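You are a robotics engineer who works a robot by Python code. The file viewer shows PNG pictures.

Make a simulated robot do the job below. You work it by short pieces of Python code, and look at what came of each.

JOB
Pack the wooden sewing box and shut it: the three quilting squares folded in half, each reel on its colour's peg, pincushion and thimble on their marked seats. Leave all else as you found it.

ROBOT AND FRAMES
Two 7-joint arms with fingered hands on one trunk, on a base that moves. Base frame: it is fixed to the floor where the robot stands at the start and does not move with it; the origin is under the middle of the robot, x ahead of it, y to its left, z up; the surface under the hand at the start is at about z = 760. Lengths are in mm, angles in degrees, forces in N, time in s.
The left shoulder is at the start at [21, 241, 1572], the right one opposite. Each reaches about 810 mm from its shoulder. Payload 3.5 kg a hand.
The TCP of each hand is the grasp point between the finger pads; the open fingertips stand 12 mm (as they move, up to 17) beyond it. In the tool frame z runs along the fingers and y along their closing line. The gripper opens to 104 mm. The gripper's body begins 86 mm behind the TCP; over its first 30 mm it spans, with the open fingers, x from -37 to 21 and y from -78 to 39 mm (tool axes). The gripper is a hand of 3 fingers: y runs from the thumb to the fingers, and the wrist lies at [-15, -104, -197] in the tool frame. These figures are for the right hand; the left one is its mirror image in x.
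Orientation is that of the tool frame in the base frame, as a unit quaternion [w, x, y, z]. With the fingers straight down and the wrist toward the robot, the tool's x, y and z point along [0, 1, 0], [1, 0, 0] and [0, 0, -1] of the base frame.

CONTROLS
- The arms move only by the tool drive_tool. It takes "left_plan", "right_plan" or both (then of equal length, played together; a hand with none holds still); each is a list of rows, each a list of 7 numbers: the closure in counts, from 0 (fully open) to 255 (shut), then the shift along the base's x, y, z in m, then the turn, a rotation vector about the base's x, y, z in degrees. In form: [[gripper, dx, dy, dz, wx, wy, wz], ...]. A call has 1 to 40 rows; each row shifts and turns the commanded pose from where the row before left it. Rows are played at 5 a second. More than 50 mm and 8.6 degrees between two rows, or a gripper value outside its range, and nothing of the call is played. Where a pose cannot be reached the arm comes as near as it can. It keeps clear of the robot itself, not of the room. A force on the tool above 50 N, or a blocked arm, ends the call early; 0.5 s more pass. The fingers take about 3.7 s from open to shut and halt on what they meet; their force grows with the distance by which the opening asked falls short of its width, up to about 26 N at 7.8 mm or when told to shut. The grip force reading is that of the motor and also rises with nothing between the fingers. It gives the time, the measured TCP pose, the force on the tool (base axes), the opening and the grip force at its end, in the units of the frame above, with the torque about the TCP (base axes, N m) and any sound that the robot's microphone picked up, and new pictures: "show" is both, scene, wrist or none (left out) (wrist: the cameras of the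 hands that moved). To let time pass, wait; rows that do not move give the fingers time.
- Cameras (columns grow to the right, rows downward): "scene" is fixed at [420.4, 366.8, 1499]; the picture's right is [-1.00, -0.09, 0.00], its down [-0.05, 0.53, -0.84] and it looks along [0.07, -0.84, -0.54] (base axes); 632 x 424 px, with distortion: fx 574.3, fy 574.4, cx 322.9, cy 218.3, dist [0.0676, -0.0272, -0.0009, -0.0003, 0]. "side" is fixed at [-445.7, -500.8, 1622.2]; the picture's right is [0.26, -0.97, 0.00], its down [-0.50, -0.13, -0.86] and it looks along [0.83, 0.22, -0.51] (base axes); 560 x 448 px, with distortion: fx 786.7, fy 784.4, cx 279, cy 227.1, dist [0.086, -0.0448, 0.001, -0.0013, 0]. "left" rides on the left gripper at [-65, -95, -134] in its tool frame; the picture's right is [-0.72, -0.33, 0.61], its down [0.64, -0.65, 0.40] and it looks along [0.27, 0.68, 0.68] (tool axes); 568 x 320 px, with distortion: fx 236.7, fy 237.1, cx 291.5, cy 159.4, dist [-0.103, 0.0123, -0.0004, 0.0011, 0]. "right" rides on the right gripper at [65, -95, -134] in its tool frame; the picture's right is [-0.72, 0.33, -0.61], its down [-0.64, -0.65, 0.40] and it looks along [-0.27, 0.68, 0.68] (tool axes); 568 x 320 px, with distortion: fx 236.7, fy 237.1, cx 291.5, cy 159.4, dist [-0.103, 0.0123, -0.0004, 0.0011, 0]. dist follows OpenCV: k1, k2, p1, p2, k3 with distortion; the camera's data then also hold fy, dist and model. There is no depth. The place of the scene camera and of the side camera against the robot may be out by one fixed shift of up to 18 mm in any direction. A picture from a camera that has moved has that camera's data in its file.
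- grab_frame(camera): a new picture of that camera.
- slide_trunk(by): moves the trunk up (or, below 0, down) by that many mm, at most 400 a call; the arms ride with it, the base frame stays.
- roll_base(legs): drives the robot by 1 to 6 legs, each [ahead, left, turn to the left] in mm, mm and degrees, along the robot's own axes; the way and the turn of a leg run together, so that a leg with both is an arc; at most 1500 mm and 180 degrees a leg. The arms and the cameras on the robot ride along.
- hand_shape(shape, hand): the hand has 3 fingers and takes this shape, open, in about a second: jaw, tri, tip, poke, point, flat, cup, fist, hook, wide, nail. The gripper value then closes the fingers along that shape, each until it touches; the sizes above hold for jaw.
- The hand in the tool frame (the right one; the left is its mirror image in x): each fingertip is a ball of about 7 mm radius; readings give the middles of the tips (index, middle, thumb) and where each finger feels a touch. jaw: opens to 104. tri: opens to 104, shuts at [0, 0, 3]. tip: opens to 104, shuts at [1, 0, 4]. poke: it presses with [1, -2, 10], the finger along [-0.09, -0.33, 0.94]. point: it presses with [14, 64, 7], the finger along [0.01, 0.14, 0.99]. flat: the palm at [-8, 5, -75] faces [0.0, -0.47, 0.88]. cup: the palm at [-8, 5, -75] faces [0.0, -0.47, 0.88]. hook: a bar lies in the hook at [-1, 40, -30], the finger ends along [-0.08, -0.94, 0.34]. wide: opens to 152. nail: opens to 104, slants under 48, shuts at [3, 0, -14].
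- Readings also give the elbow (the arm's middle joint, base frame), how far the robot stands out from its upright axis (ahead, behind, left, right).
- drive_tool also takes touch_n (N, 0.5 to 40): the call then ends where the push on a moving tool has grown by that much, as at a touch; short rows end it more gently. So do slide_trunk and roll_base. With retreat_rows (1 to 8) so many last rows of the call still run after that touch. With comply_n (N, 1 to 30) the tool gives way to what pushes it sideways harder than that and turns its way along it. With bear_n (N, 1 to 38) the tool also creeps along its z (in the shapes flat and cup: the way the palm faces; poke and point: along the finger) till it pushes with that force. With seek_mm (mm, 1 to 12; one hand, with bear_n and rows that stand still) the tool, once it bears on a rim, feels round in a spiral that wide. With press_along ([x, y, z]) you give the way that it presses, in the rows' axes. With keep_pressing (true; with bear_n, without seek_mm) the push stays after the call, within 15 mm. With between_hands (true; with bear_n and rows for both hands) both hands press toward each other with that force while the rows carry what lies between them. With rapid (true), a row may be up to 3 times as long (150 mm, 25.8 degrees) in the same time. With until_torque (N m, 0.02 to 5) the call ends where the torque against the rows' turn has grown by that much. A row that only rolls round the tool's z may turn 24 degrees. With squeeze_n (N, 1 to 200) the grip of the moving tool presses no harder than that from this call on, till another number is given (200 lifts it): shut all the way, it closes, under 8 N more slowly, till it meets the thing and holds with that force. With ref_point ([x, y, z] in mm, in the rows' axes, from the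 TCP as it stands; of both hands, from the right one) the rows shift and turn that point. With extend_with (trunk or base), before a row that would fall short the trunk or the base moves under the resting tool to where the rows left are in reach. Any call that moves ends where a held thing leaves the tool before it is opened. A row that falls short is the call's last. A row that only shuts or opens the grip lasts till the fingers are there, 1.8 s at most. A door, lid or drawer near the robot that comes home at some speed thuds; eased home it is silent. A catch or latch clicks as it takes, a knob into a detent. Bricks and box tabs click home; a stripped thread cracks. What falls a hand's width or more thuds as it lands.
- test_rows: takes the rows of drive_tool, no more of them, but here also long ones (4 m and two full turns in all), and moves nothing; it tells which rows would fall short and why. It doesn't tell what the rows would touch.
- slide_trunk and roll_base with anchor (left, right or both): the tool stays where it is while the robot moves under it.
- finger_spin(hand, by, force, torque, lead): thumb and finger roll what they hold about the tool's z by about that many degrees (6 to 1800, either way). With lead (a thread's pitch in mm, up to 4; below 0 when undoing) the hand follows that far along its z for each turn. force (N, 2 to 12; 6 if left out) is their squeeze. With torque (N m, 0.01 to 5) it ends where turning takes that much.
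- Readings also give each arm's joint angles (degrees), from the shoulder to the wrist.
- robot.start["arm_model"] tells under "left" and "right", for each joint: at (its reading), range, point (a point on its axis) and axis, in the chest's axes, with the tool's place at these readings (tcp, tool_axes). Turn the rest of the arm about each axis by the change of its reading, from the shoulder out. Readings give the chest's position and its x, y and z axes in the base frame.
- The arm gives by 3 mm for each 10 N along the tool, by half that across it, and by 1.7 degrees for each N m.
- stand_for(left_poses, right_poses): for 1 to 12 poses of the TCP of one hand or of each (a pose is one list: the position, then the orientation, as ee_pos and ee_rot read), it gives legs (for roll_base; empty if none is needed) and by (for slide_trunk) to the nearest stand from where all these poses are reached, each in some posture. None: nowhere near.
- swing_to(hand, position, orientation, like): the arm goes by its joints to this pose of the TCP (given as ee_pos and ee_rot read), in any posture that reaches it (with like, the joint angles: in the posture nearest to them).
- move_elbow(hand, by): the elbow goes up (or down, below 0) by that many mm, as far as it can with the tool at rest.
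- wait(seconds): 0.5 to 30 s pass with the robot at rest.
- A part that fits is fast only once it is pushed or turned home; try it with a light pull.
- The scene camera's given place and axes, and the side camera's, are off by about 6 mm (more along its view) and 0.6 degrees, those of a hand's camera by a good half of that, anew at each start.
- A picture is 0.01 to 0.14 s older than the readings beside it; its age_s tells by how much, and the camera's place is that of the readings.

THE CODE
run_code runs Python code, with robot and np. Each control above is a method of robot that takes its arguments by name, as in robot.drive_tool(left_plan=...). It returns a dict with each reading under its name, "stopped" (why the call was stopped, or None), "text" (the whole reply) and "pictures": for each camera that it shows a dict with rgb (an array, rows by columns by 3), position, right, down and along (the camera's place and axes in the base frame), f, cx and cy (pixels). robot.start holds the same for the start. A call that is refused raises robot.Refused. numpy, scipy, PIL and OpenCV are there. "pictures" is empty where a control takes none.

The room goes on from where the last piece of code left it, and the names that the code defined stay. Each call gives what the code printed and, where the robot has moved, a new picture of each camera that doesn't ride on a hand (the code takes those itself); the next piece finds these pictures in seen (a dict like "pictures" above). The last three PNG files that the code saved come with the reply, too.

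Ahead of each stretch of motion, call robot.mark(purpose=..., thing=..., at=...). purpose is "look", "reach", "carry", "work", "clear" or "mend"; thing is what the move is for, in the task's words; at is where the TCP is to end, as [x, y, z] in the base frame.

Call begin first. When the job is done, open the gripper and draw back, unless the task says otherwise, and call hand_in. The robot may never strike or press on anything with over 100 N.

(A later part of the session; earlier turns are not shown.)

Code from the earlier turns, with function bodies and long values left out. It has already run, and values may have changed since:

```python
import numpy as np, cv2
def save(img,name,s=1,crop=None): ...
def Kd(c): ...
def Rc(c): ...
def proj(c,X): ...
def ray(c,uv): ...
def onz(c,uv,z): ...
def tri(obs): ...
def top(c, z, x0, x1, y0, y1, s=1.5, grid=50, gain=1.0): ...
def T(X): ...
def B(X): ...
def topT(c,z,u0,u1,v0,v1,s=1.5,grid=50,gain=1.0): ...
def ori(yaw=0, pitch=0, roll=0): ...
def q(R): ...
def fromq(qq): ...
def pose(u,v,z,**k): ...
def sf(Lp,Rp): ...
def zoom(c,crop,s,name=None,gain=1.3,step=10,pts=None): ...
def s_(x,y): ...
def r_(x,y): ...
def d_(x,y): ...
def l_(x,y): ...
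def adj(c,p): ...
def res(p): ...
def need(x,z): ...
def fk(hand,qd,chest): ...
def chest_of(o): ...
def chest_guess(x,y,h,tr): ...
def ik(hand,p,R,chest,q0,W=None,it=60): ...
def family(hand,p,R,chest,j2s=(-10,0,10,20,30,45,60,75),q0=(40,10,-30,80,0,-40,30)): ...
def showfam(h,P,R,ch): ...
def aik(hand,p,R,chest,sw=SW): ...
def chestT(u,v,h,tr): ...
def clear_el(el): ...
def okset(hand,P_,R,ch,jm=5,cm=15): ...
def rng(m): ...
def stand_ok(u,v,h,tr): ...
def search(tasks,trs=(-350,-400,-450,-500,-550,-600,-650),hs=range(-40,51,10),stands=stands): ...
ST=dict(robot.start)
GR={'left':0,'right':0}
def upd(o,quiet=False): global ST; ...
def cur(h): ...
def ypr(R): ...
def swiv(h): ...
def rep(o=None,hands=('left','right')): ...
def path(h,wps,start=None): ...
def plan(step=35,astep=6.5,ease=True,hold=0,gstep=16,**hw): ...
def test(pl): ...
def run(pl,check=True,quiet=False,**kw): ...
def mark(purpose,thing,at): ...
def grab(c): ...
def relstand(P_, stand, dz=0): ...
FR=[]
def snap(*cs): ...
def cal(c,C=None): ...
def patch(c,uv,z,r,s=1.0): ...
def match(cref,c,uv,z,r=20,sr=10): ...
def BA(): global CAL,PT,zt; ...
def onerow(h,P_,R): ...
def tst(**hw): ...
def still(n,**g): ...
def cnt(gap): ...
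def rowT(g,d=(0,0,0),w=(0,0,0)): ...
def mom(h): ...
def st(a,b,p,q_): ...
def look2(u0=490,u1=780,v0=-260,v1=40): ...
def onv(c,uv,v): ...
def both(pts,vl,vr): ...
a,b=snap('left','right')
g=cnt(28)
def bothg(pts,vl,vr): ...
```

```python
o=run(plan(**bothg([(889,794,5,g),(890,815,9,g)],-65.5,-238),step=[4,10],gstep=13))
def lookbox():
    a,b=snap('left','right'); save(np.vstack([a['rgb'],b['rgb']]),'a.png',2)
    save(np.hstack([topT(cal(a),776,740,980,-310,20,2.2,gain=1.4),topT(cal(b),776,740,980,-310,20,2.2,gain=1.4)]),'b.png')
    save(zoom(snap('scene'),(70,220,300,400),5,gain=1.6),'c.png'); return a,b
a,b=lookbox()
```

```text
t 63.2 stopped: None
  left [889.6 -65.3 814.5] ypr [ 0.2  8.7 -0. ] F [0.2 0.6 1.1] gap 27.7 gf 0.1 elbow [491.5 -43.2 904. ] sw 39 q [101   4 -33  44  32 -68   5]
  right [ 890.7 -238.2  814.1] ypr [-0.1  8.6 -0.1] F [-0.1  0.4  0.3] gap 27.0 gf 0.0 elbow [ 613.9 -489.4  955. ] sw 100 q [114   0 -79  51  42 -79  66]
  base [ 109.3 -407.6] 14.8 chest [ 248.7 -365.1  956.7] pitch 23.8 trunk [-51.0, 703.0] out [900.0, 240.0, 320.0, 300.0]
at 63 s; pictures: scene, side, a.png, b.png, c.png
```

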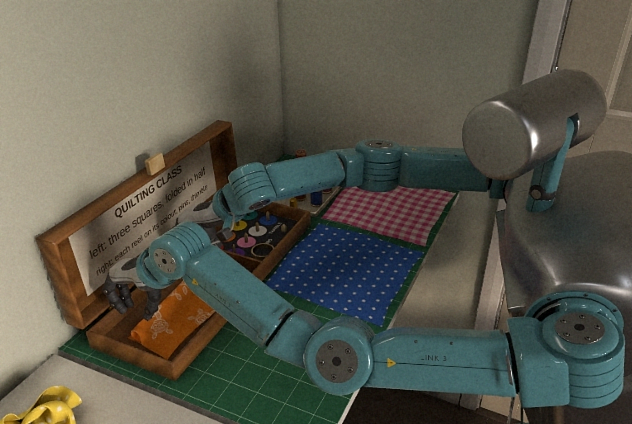

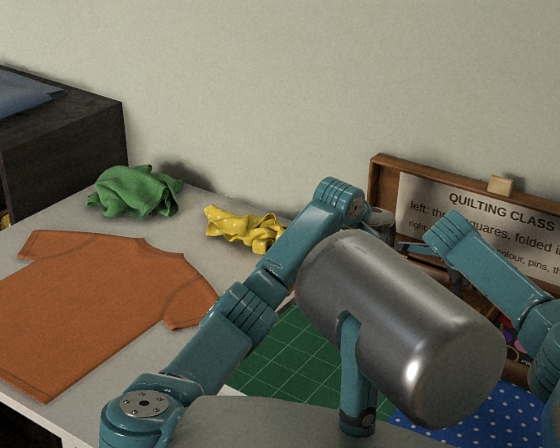

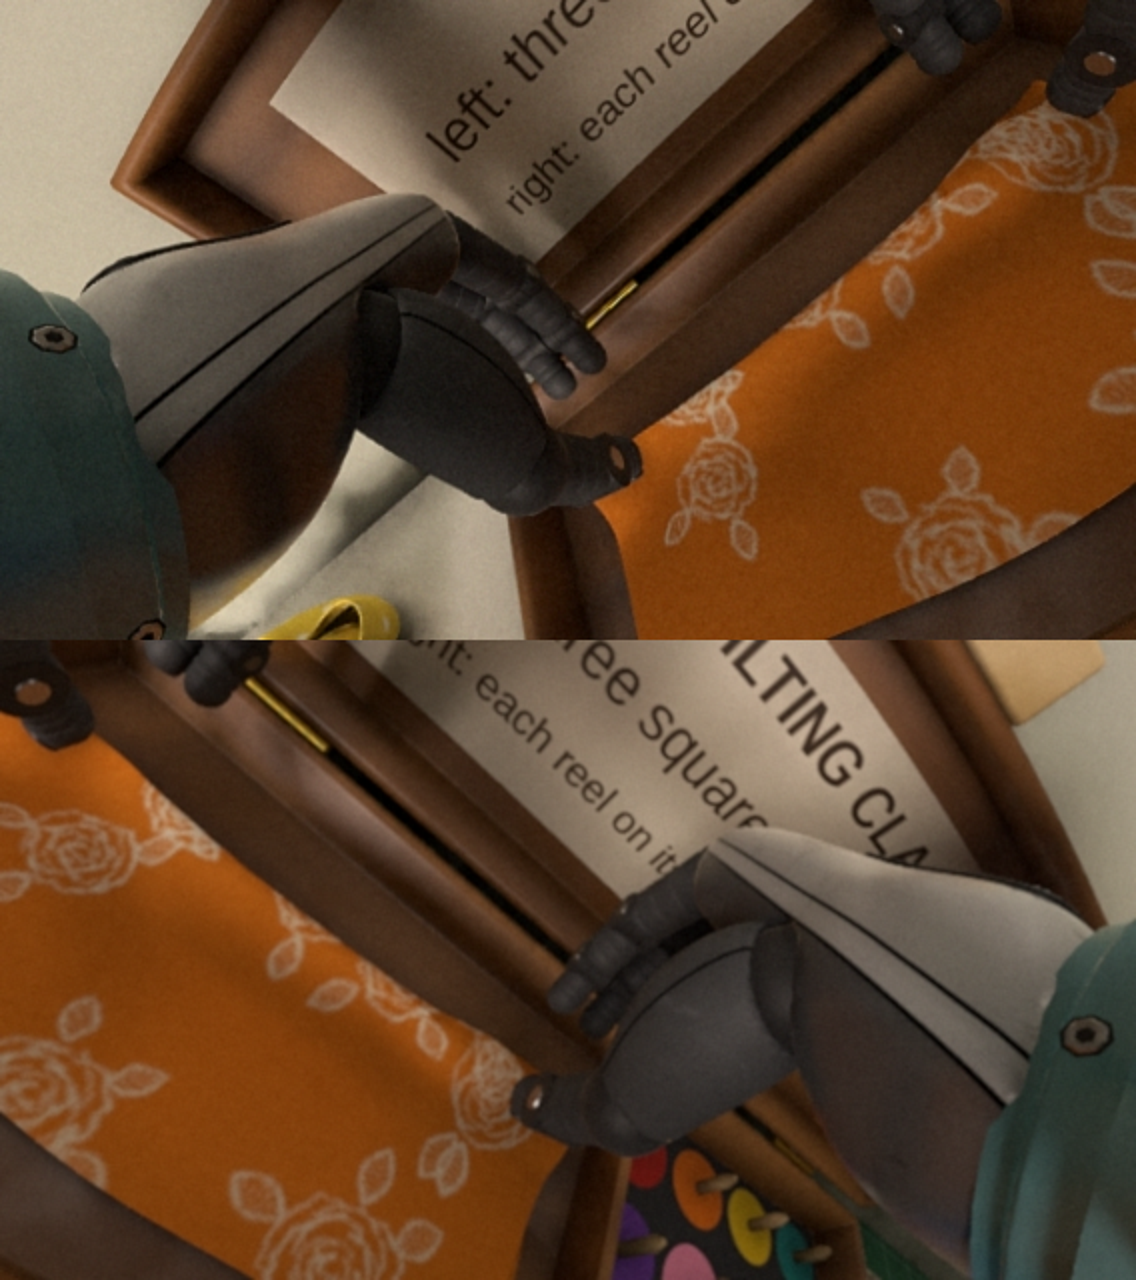

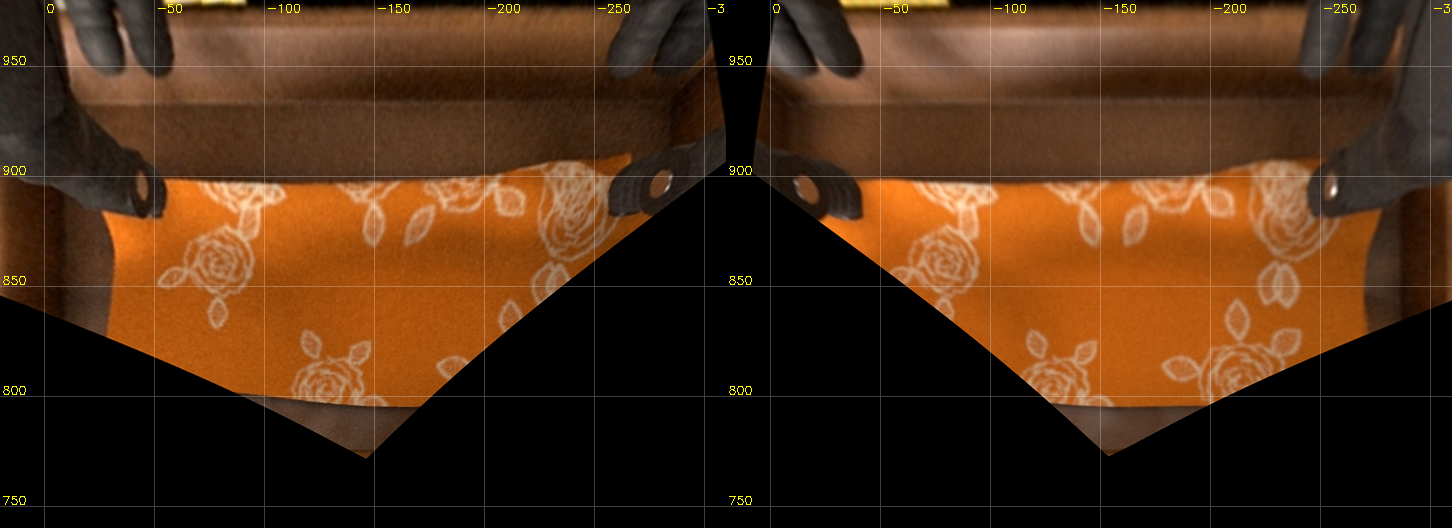

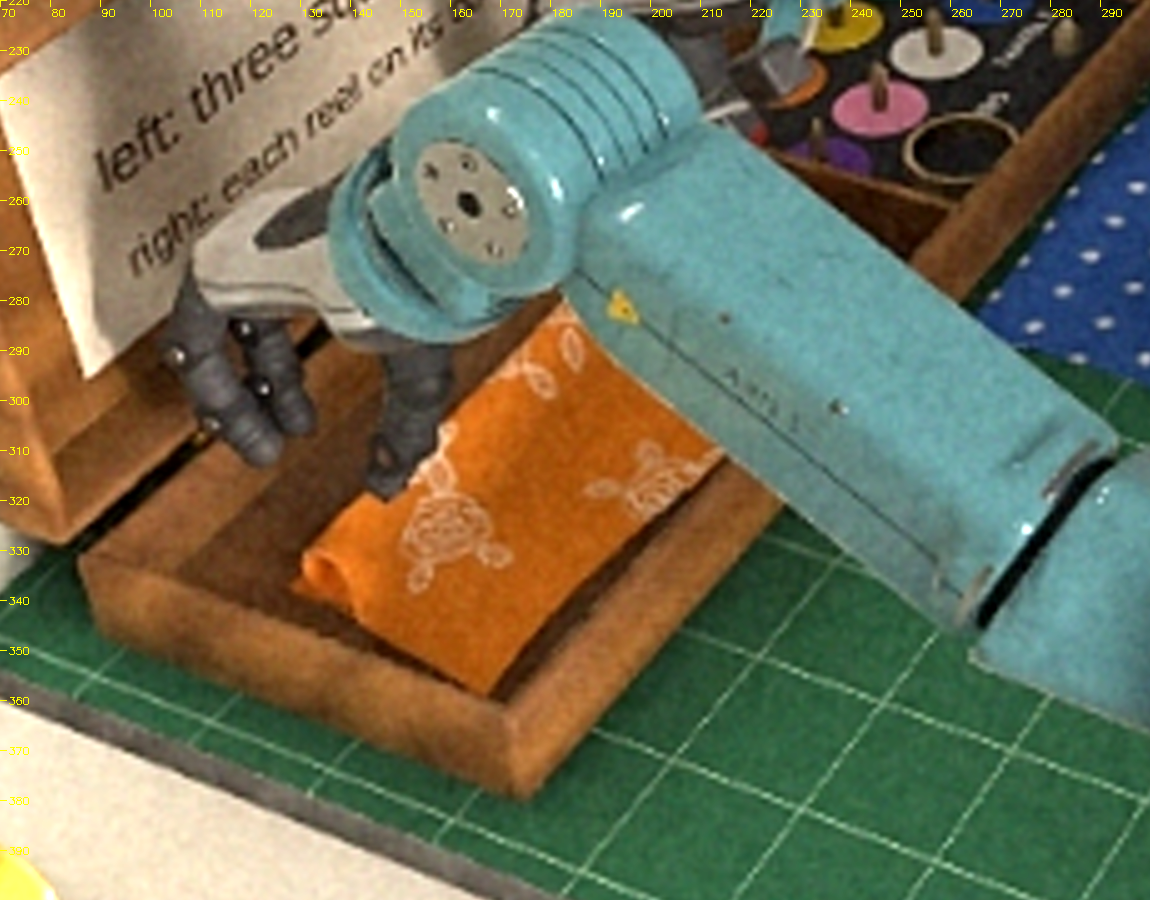

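```python
ims=[grab('scene')['rgb'].astype(float) for _ in range(6)]
sc=dict(FR[-1]); sc['rgb']=np.mean(ims,0).astype(np.uint8)
save(zoom(sc,(115,305,185,365),16,gain=2.0,step=5),'a.png')
for n,p in dict(lowcrest=(128.3,337),top=(133,329.5),valley=(140,340),hem=(167,359)).items(): print(n,onv(sc,p,-28))
save(np.hstack([zoom(a,(440,0,568,140),5,gain=2),zoom(b,(200,180,340,320),5,gain=2)]),'b.png')
print(st(a,b,(907,245),(402,990)),st(a,b,(850,331),(332,995)),st(a,b,(715,480),(82,853)),st(a,b,(1050,140),(497,1085)))
```

```text
lowcrest [884.7 -28.  784.6]
top [869.  -28.  808.6]
valley [858.6 -28.  788.5]
hem [806.  -28.  766.2]
(array([ 887.2, -183.1,  784.9]), [array([-2.8, -3.2]), array([-2.8,  2.9])]) (array([ 925.6, -160.1,  699.3]), [array([0.4, 0.4]), array([ 0.3, -0.4])]) (array([861.5, -79. , 774.2]), [array([0.1, 0.1]), array([ 0.1, -0.1])]) (array([ 871.2, -227.9,  798.6]), [array([-1.9, -1.6]), array([-1.2,  1.7])])
at 63 s; pictures: a.png, b.png
```

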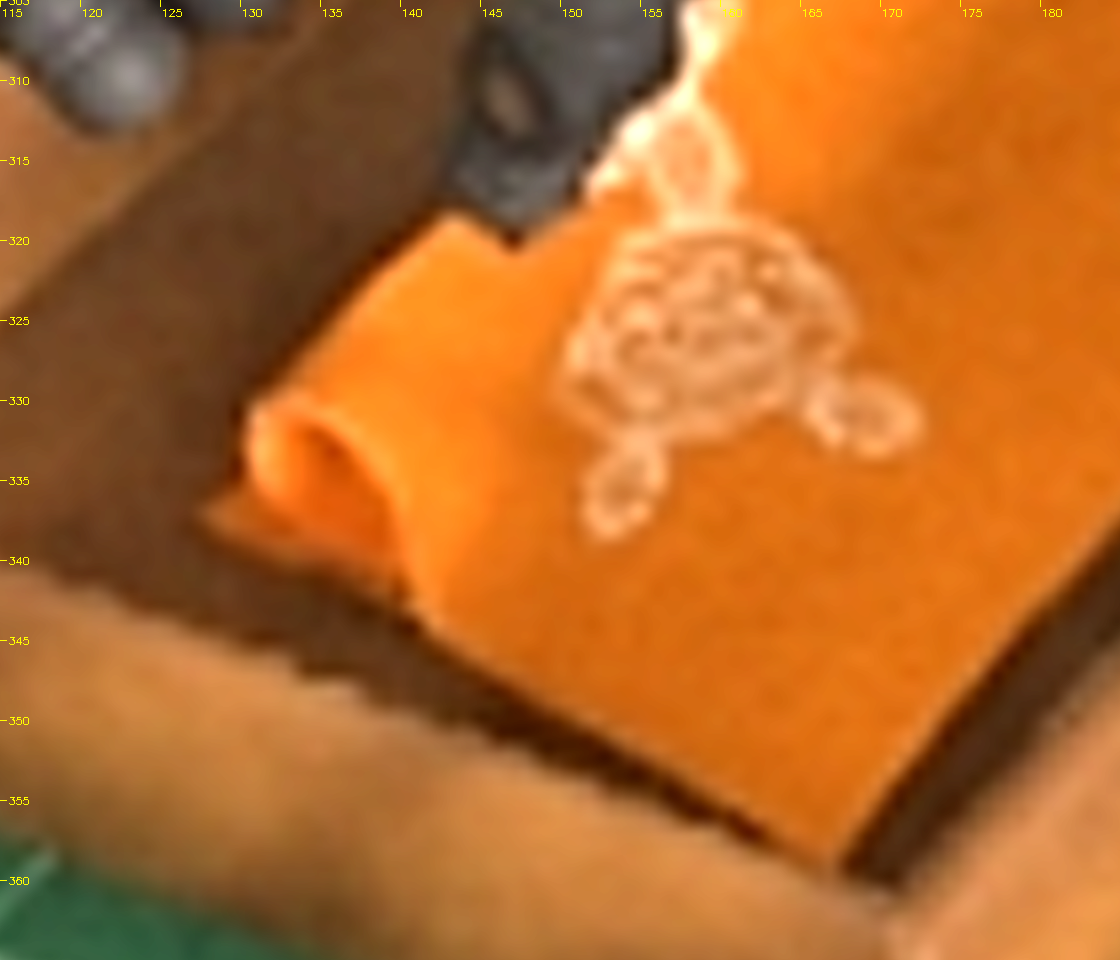

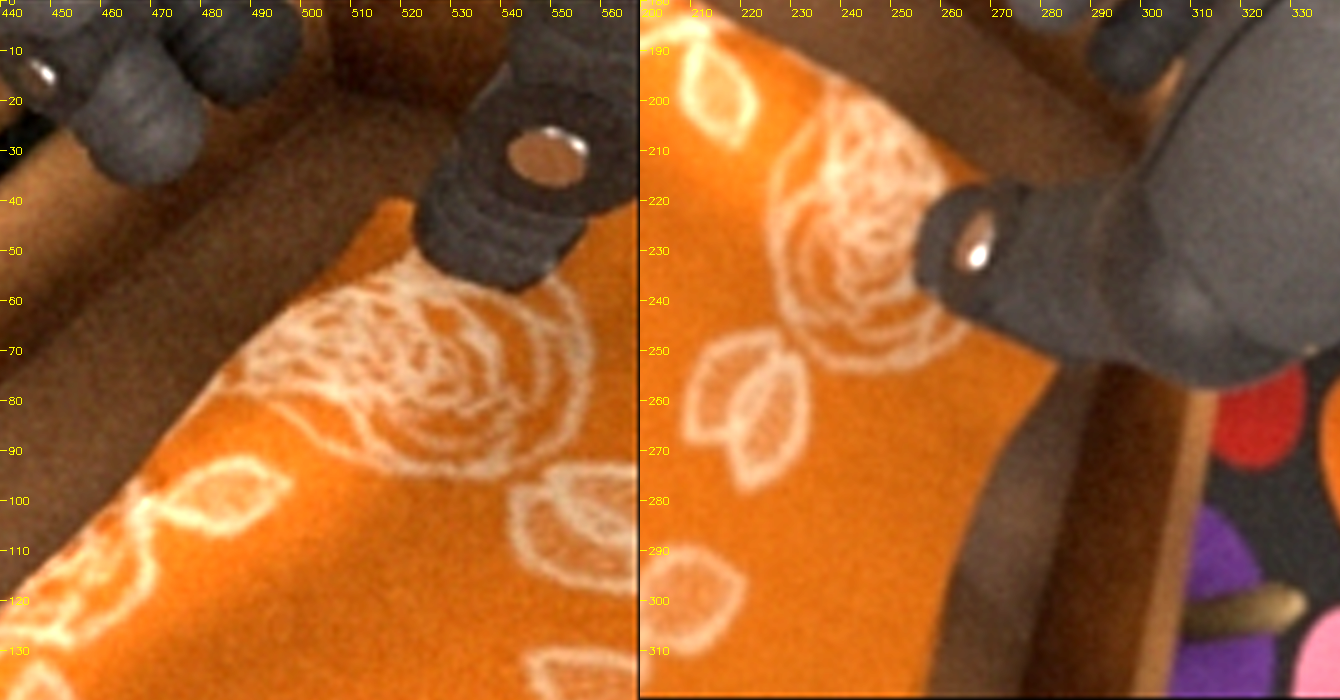

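```python
mark('mend','orange quilting square',[824,-152,782])
g=cnt(42)
o=run(plan(left=[([850,-65.5,818],ori(pitch=4),cnt(36)),([828,-65.5,803],ori(pitch=0),g),([827,-65.5,789],ori(pitch=0),g)],
           right=[([848,-238,818],ori(pitch=4),cnt(36)),([824,-238,803],ori(pitch=0),g),([823,-238,789],ori(pitch=0),g)],step=[18,12,8]))
a,b=lookbox()
```

```text
t 65.3 stopped: None
  left [827.2 -65.8 789.2] ypr [-0.2 -0.1  0.1] F [0.  0.  0.7] gap 41.9 gf 0.0 elbow [472.3 -17.2 865.9] sw 40 q [ 93  10 -33  62  33 -84  10]
  right [ 822.2 -237.5  788.7] ypr [-0.1  0.3  0.1] F [0.1 0.4 0.5] gap 41.0 gf 0.0 elbow [ 620.  -511.7  940. ] sw 100 q [111   5 -77  66  46 -89  72]
  base [ 109.3 -407.6] 14.8 chest [ 248.3 -365.1  957.4] pitch 23.8 trunk [-51.0, 703.0] out [850.0, 240.0, 350.0, 310.0]
at 65 s; pictures: scene, side, a.png, b.png, c.png
```

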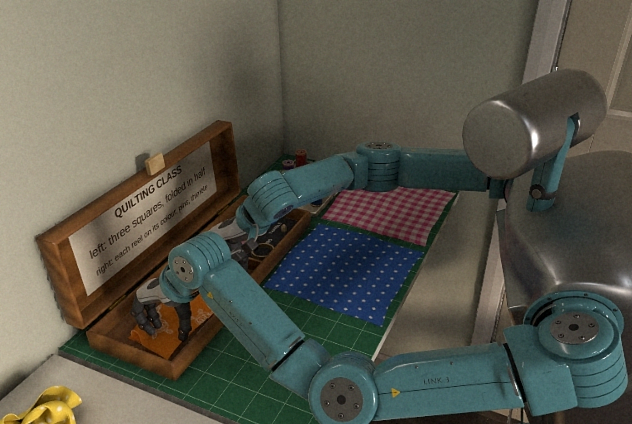

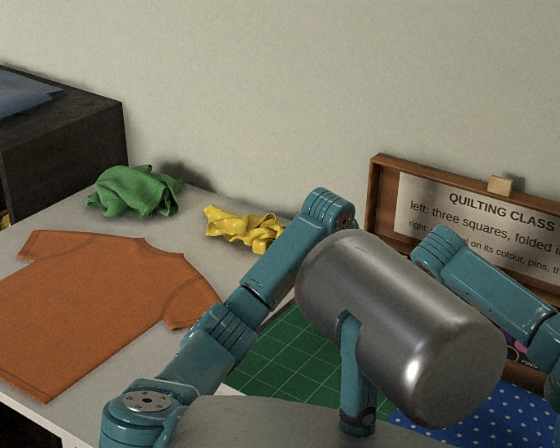

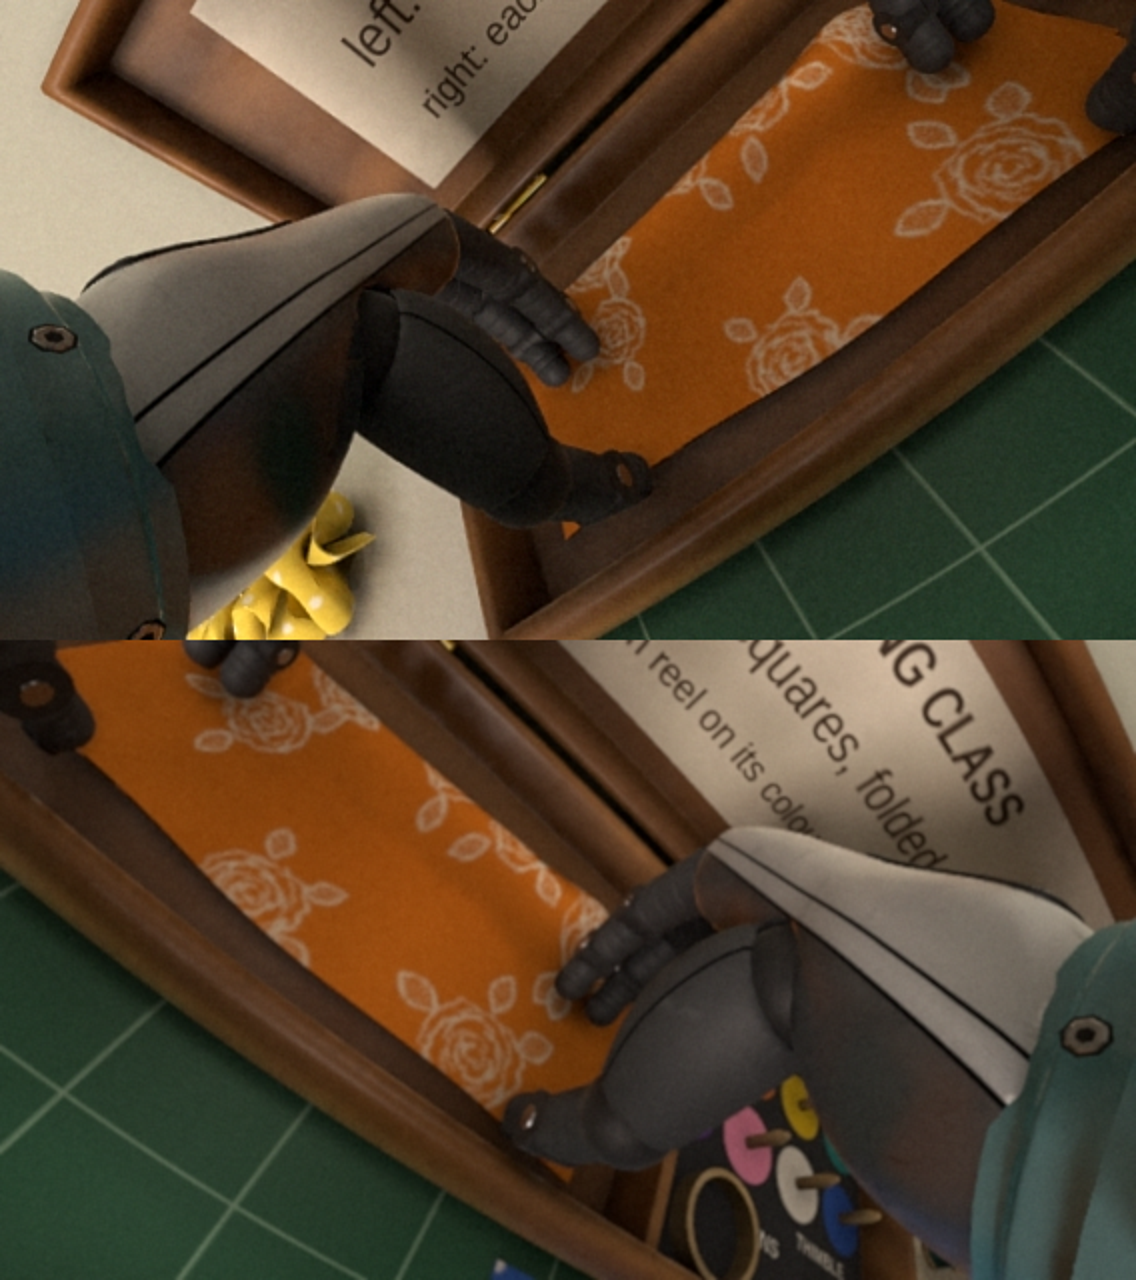

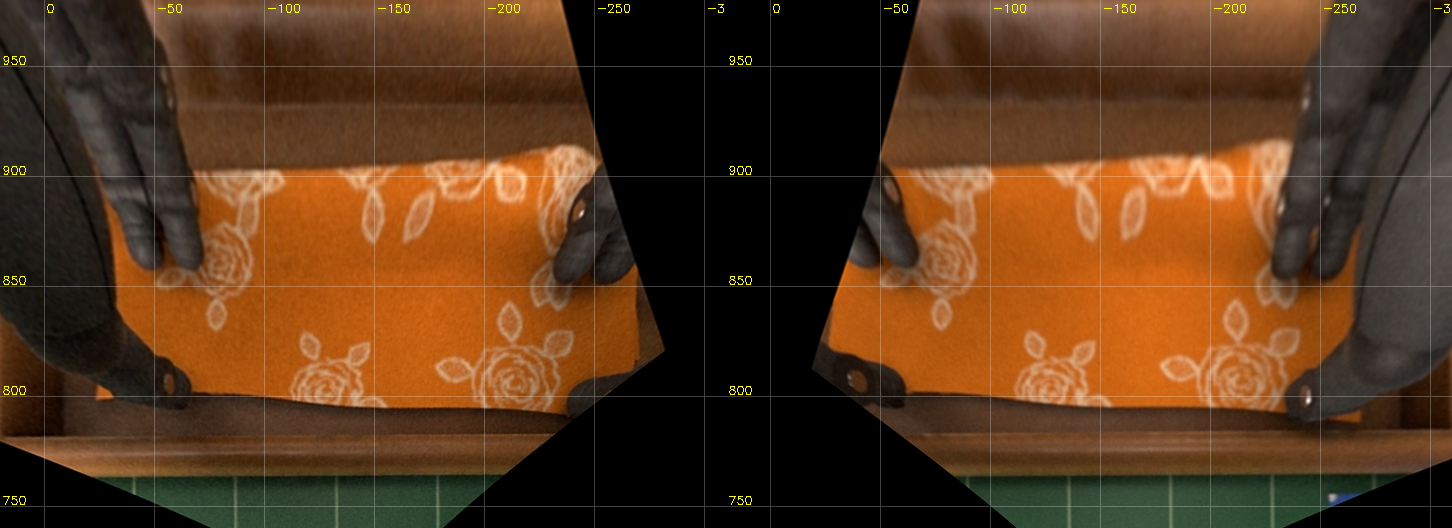

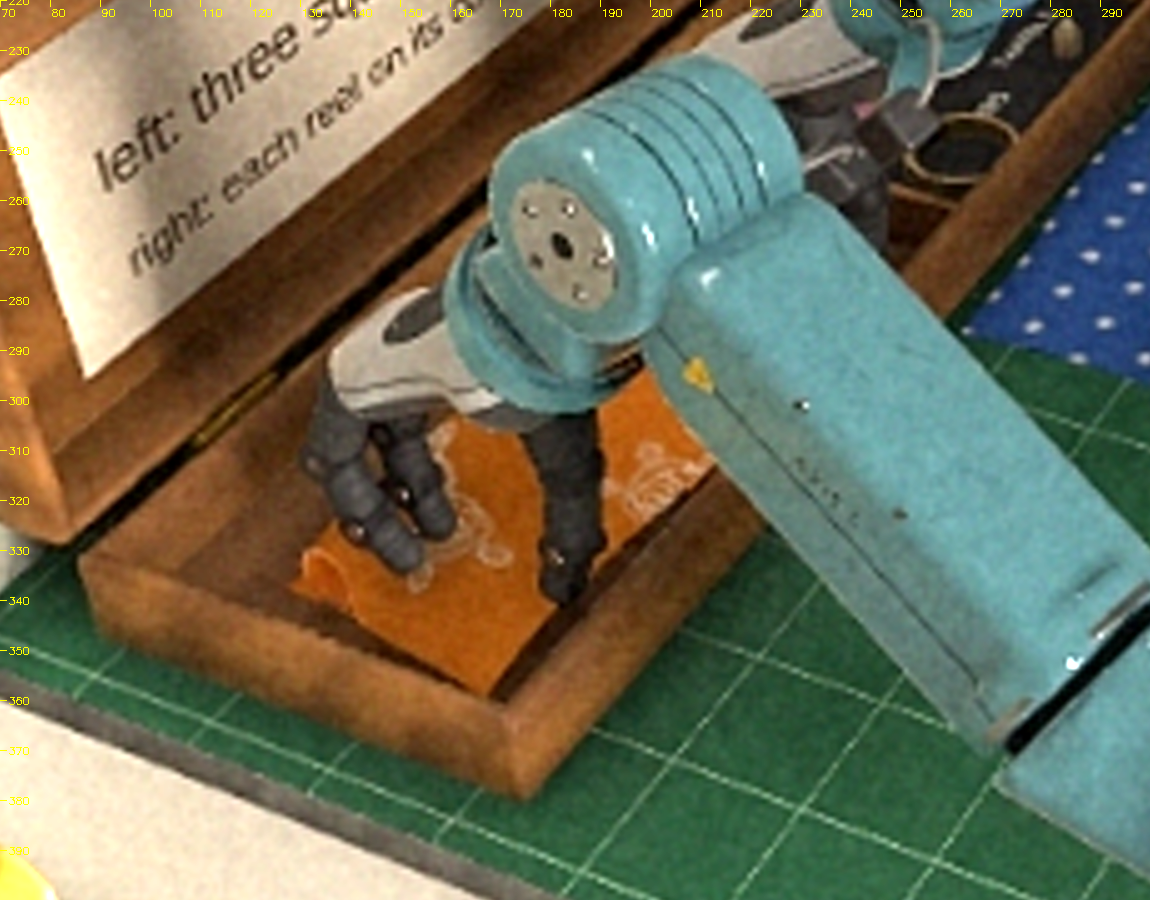

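```python
o=run({'left_plan':[rowT(g,(4,0,-3))]+[rowT(g)]*3,'right_plan':[rowT(g,(2,0,-3))]+[rowT(g)]*3},check=False,bear_n=5)
for h in('left','right'): print(ST[h+'_fingertips'],mom(h))
o=run(still(2,left=255,right=255),check=False,bear_n=5)
for h in('left','right'): print(ST[h+'_fingertips'],mom(h))
a,b=lookbox()
```

```text
t 66.7 stopped: None
  left [831.3 -65.9 782. ] ypr [-0.2 -0.   0.2] F [ 0.2 -0.2  1.2] gap 41.9 gf 0.0 elbow [473.3 -20.  865. ] sw 40 q [ 93  10 -33  60  33 -82  10]
  right [ 824.4 -237.6  781.1] ypr [-0.1  0.5 -0.1] F [ 0.2 -0.2  3.7] gap 41.9 gf 0.1 elbow [ 620.  -511.7  936. ] sw 99 q [110   5 -78  66  46 -88  72]
  base [ 109.3 -407.6] 14.8 chest [ 248.  -365.2  957.5] pitch 23.8 trunk [-51.0, 703.0] out [850.0, 240.0, 350.0, 310.0]
[[-5.9, 28.2, 3.8], [11.3, 28.6, 3.3], [1.3, -29.1, 3.0]] [0.06 0.09 0.03]
[[6.1, 29.2, 3.5], [-10.6, 28.1, 4.6], [0.0, -28.7, 3.0]] [-0.05 -0.01 -0.01]
t 69.5 stopped: None
  left [830.7 -65.9 782.1] ypr [-0.2  0.1  0.1] F [-0.6 -0.2  4.1] gap 0.0 gf 25.9 elbow [473.3 -20.  864. ] sw 40 q [ 93  10 -33  61  33 -82  10]
  right [ 823.9 -237.4  782. ] ypr [ 0.1  0.1 -0.1] F [-0.7  0.1  5. ] gap 0.0 gf 26.0 elbow [ 619.7 -510.7  936. ] sw 99 q [110   4 -77  65  46 -89  72]
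  base [ 109.3 -407.6] 14.8 chest [ 247.6 -365.3  957.5] pitch 23.7 trunk [-51.0, 703.0] out [830.0, 240.0, 350.0, 310.0]
[[-3.6, 8.0, 2.9], [13.1, 0.5, 3.2], [-1.2, -5.2, 3.0]] [-0.1  -0.01 -0.04]
[[7.3, 3.8, 4.2], [-8.9, 2.8, 3.9], [0.4, -8.7, 3.4]] [-0.04  0.06 -0.02]
at 70 s; pictures: scene, side, a.png, b.png, c.png
```

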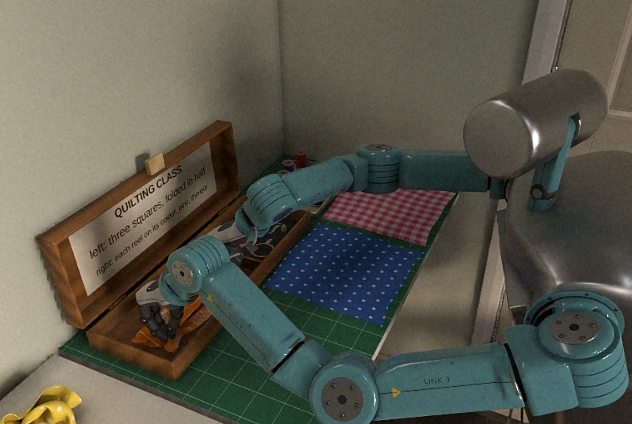

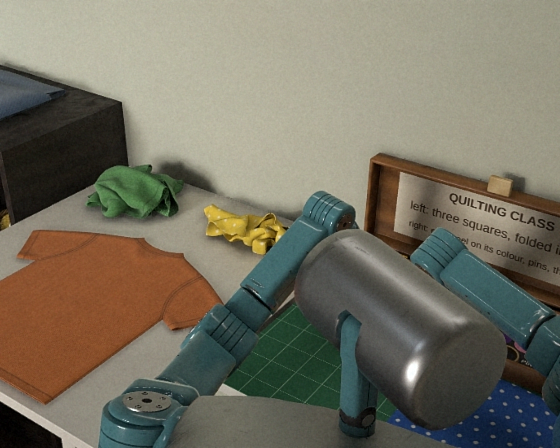

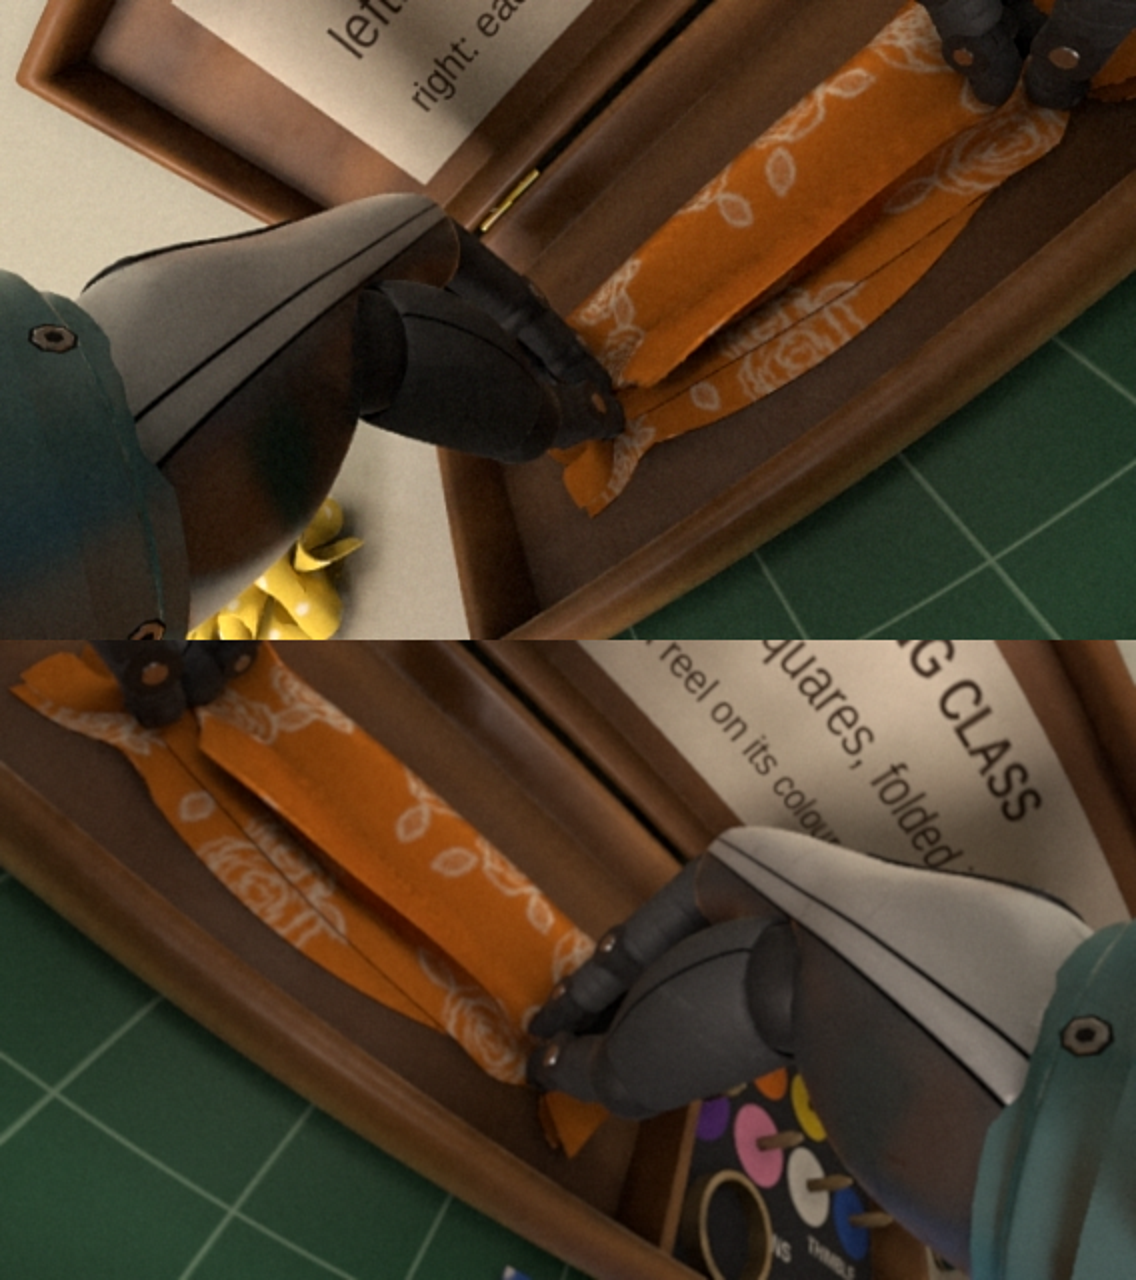

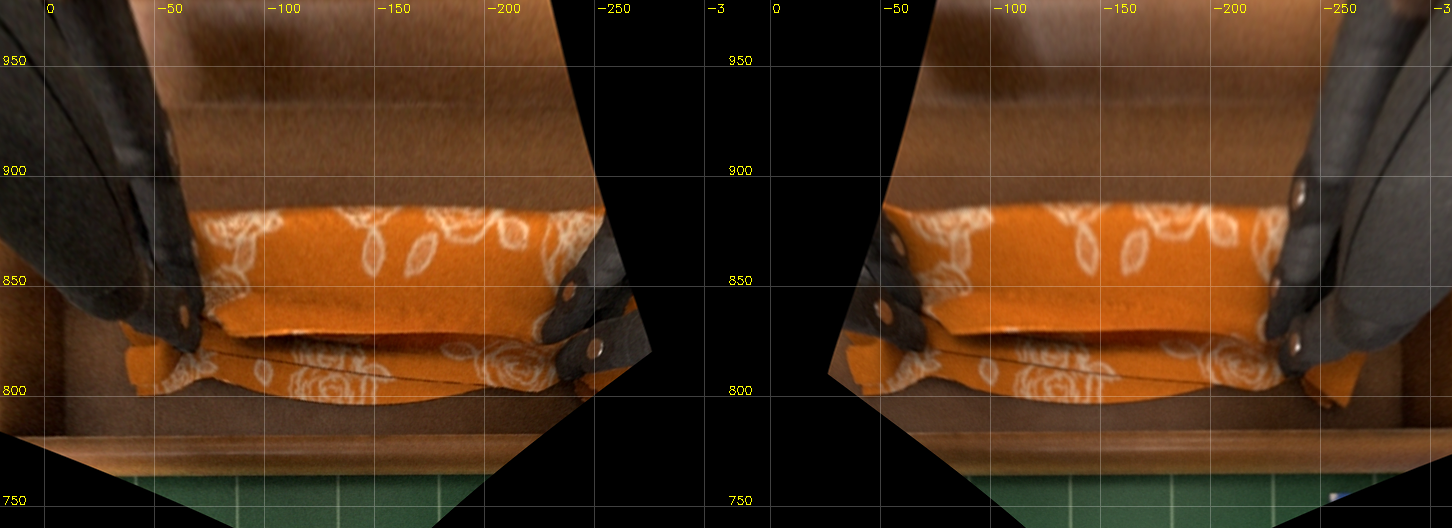

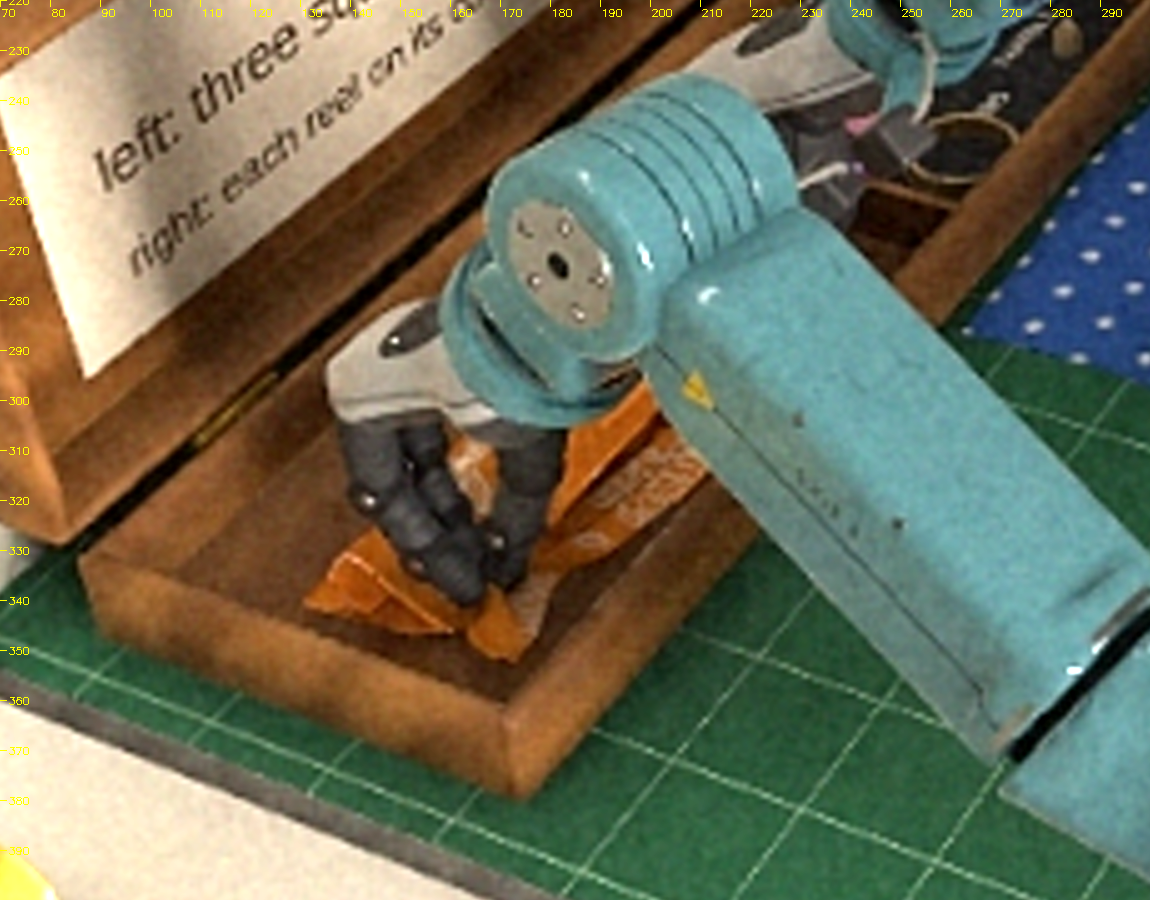

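```python
GR['left']=GR['right']=255
o=run(plan(left=[([830,-65.5,805],ori(pitch=1)),([820,-63.5,890],ori(pitch=10))],right=[([824,-237.5,805],ori(pitch=1)),([818,-239.5,890],ori(pitch=10))],step=[9,22]))
for h in('left','right'): print(ST[h+'_fingertips'],mom(h))
a,b=snap('left','right'); save(np.vstack([a['rgb'],b['rgb']]),'a.png',2)
save(zoom(snap('scene'),(70,220,300,400),5,gain=1.6),'c.png')
```

```text
t 72.2 stopped: None
  left [820.3 -64.1 887.4] ypr [-0.2 10.  -0.3] F [-0.2 -2.2  1.3] gap 0.0 gf 25.9 elbow [472.1  -2.3 886. ] sw 38 q [ 97  12 -29  74  33 -88  13]
  right [ 818.1 -239.3  888.3] ypr [0.1 9.9 0.2] F [0.4 3.1 0.1] gap 0.0 gf 26.3 elbow [ 619.9 -517.1  987. ] sw 108 q [120   6 -76  73  44 -96  74]
  base [ 109.3 -407.6] 14.8 chest [ 248.8 -365.   956.5] pitch 23.9 trunk [-51.0, 703.0] out [820.0, 240.0, 360.0, 310.0]
[[-2.2, 7.7, 3.2], [10.2, 0.5, 4.5], [-2.2, -5.0, 2.9]] [-0.07  0.1  -0.07]
[[7.3, 3.8, 4.2], [-8.9, 2.8, 3.9], [0.1, -8.9, 3.2]] [-0.03  0.04 -0.05]
at 73 s; pictures: scene, side, a.png, c.png
```

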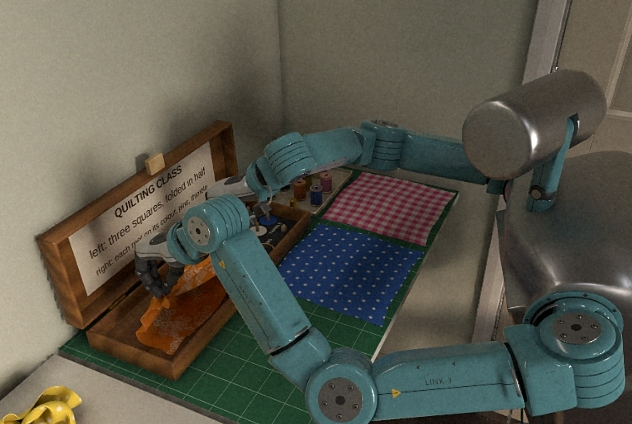

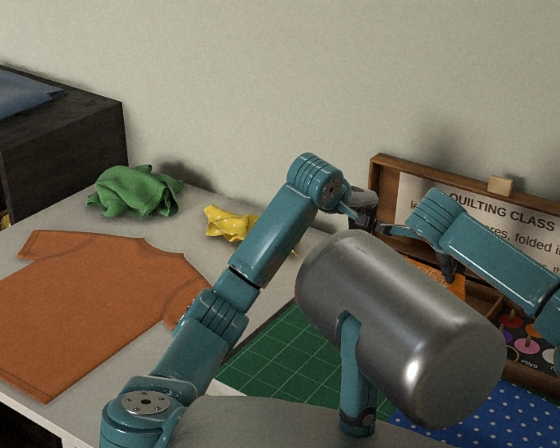

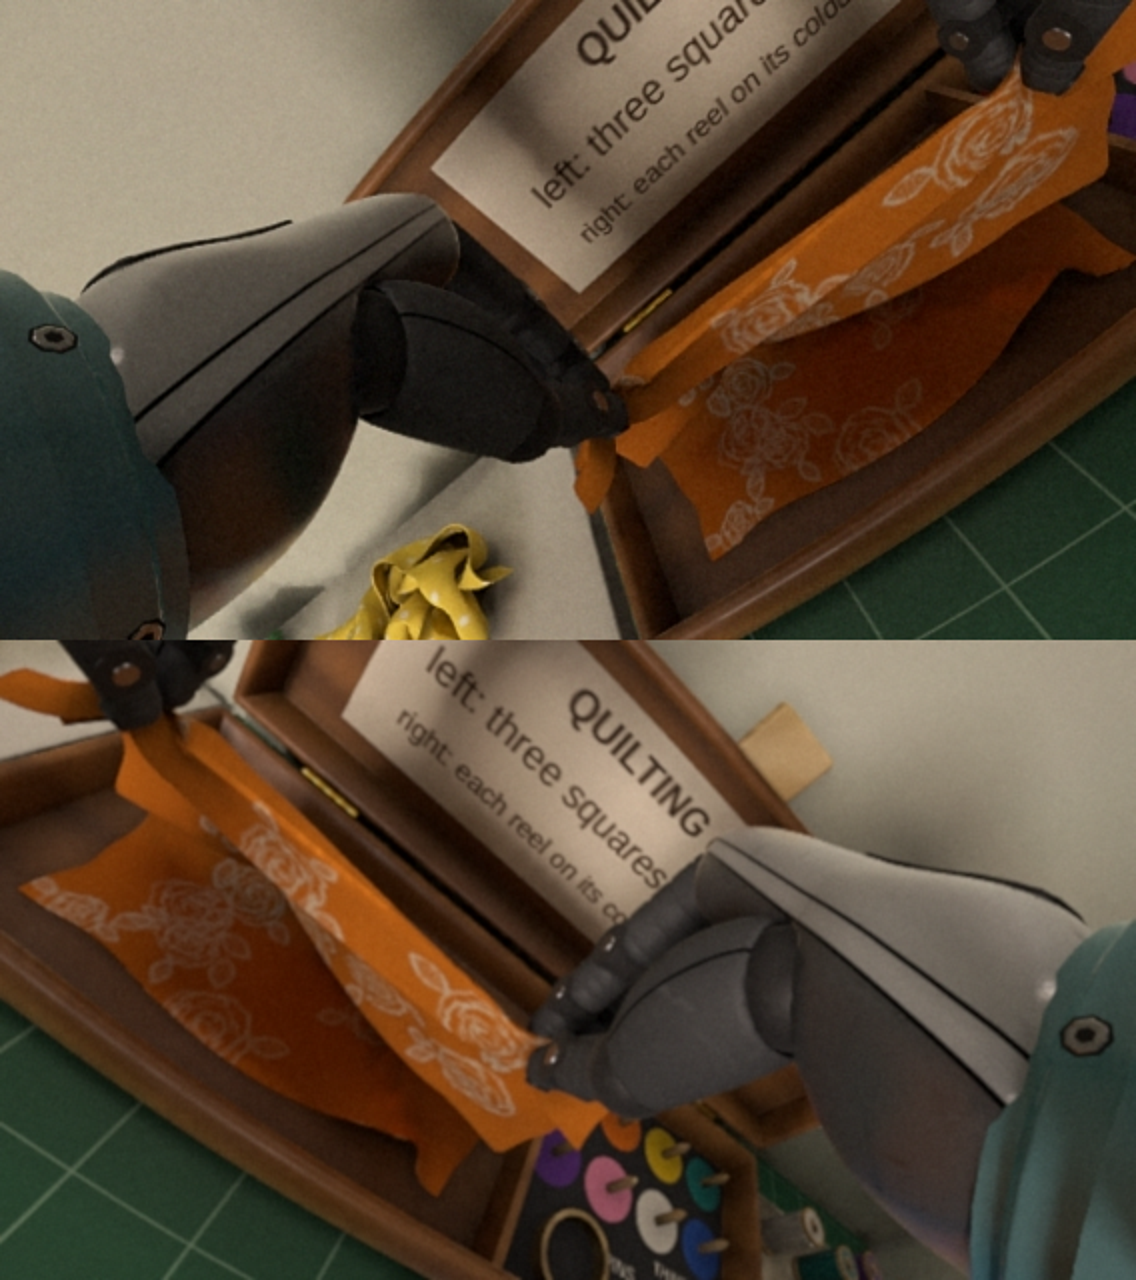

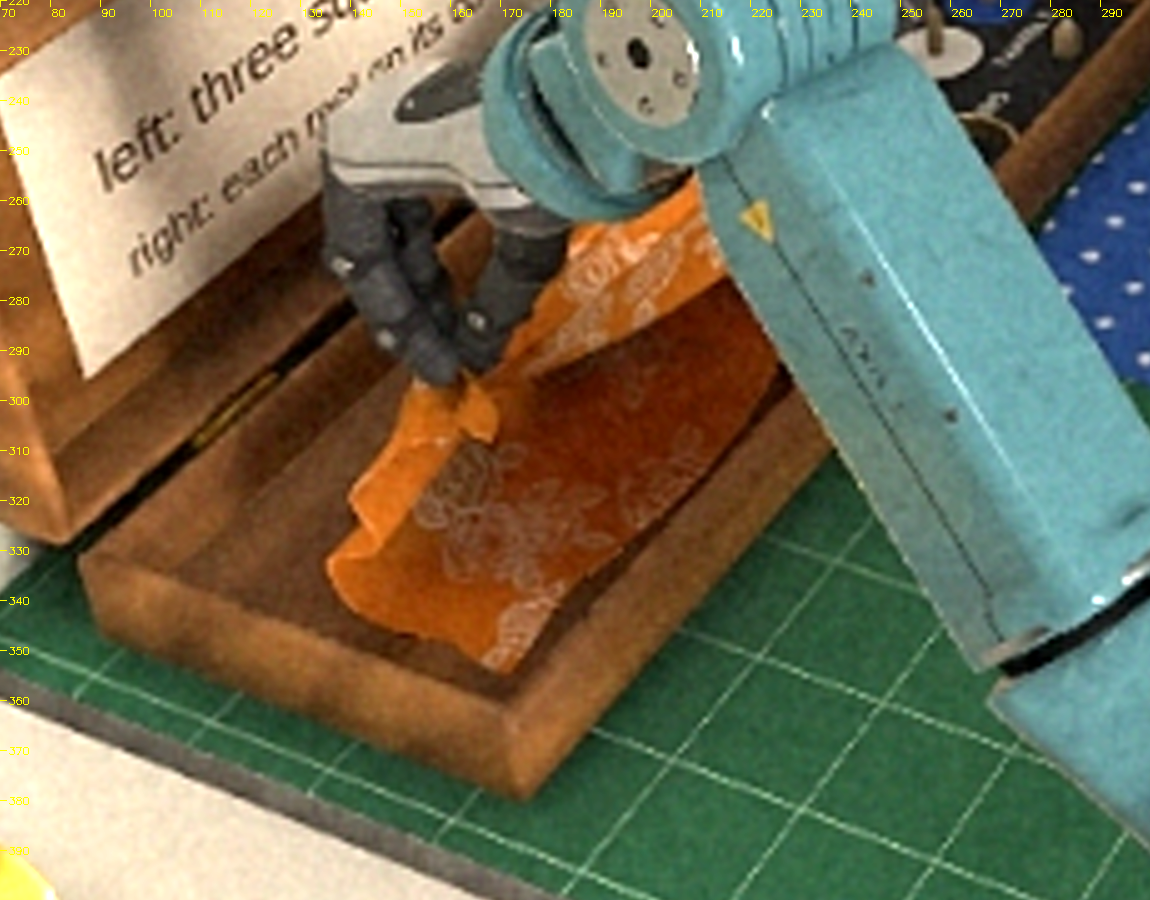

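```python
for P_,pit in (((880,930),20),((915,880),25),((915,880),30),((925,870),35)): print(P_,pit,tst(left=([P_[0],-65,P_[1]],ori(pitch=pit)),right=([P_[0],-238,P_[1]],ori(pitch=pit))))
```

```text
(880, 930) 20 every row is in reach
(915, 880) 25 every row is in reach
(915, 880) 30 every row is in reach
(925, 870) 35 every row is in reach
at 73 s; pictures: scene, side
```

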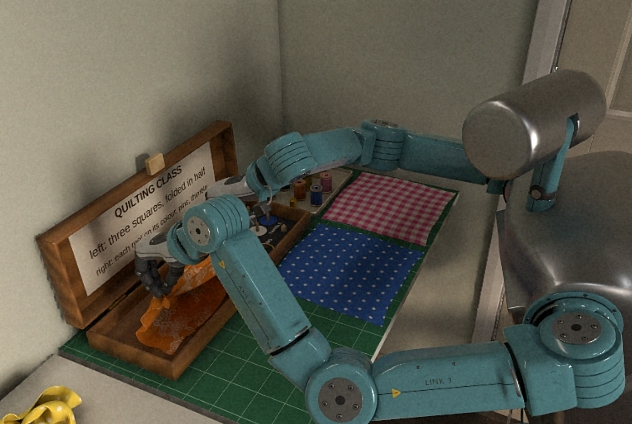

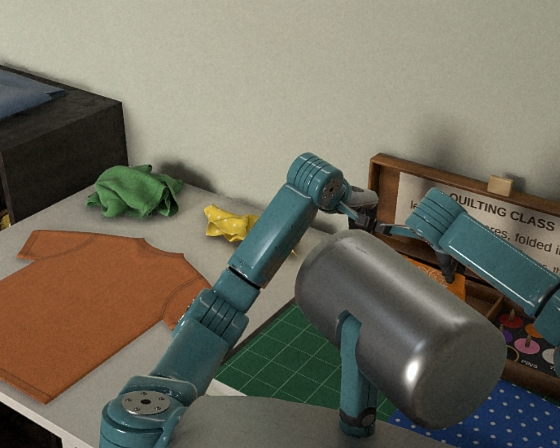

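```python
o=run(plan(**both([(845,912,16),(875,915,22)],-65.3,-238),step=15))
a,b=snap('left','right'); save(np.vstack([a['rgb'],b['rgb']]),'a.png',2)
save(zoom(snap('scene'),(70,220,300,400),5,gain=1.6),'c.png')
```

```text
t 74.5 stopped: None
  left [874.9 -65.1 915. ] ypr [ 0.  22.  -0.1] F [-0.  -0.4  1.5] gap 0.0 gf 25.5 elbow [480.2 -15.4 894. ] sw 37 q [ 99  10 -29  66  29 -73  11]
  right [ 874.7 -238.5  914.5] ypr [-0.2 22.1 -0.3] F [-0.1  1.5  0.3] gap 0.0 gf 26.4 elbow [ 617.5 -510.5  991. ] sw 109 q [121   4 -79  66  35 -87  72]
  base [ 109.3 -407.6] 14.8 chest [ 248.7 -365.1  956.5] pitch 23.9 trunk [-51.0, 703.0] out [860.0, 240.0, 350.0, 310.0]
at 75 s; pictures: scene, side, a.png, c.png
```

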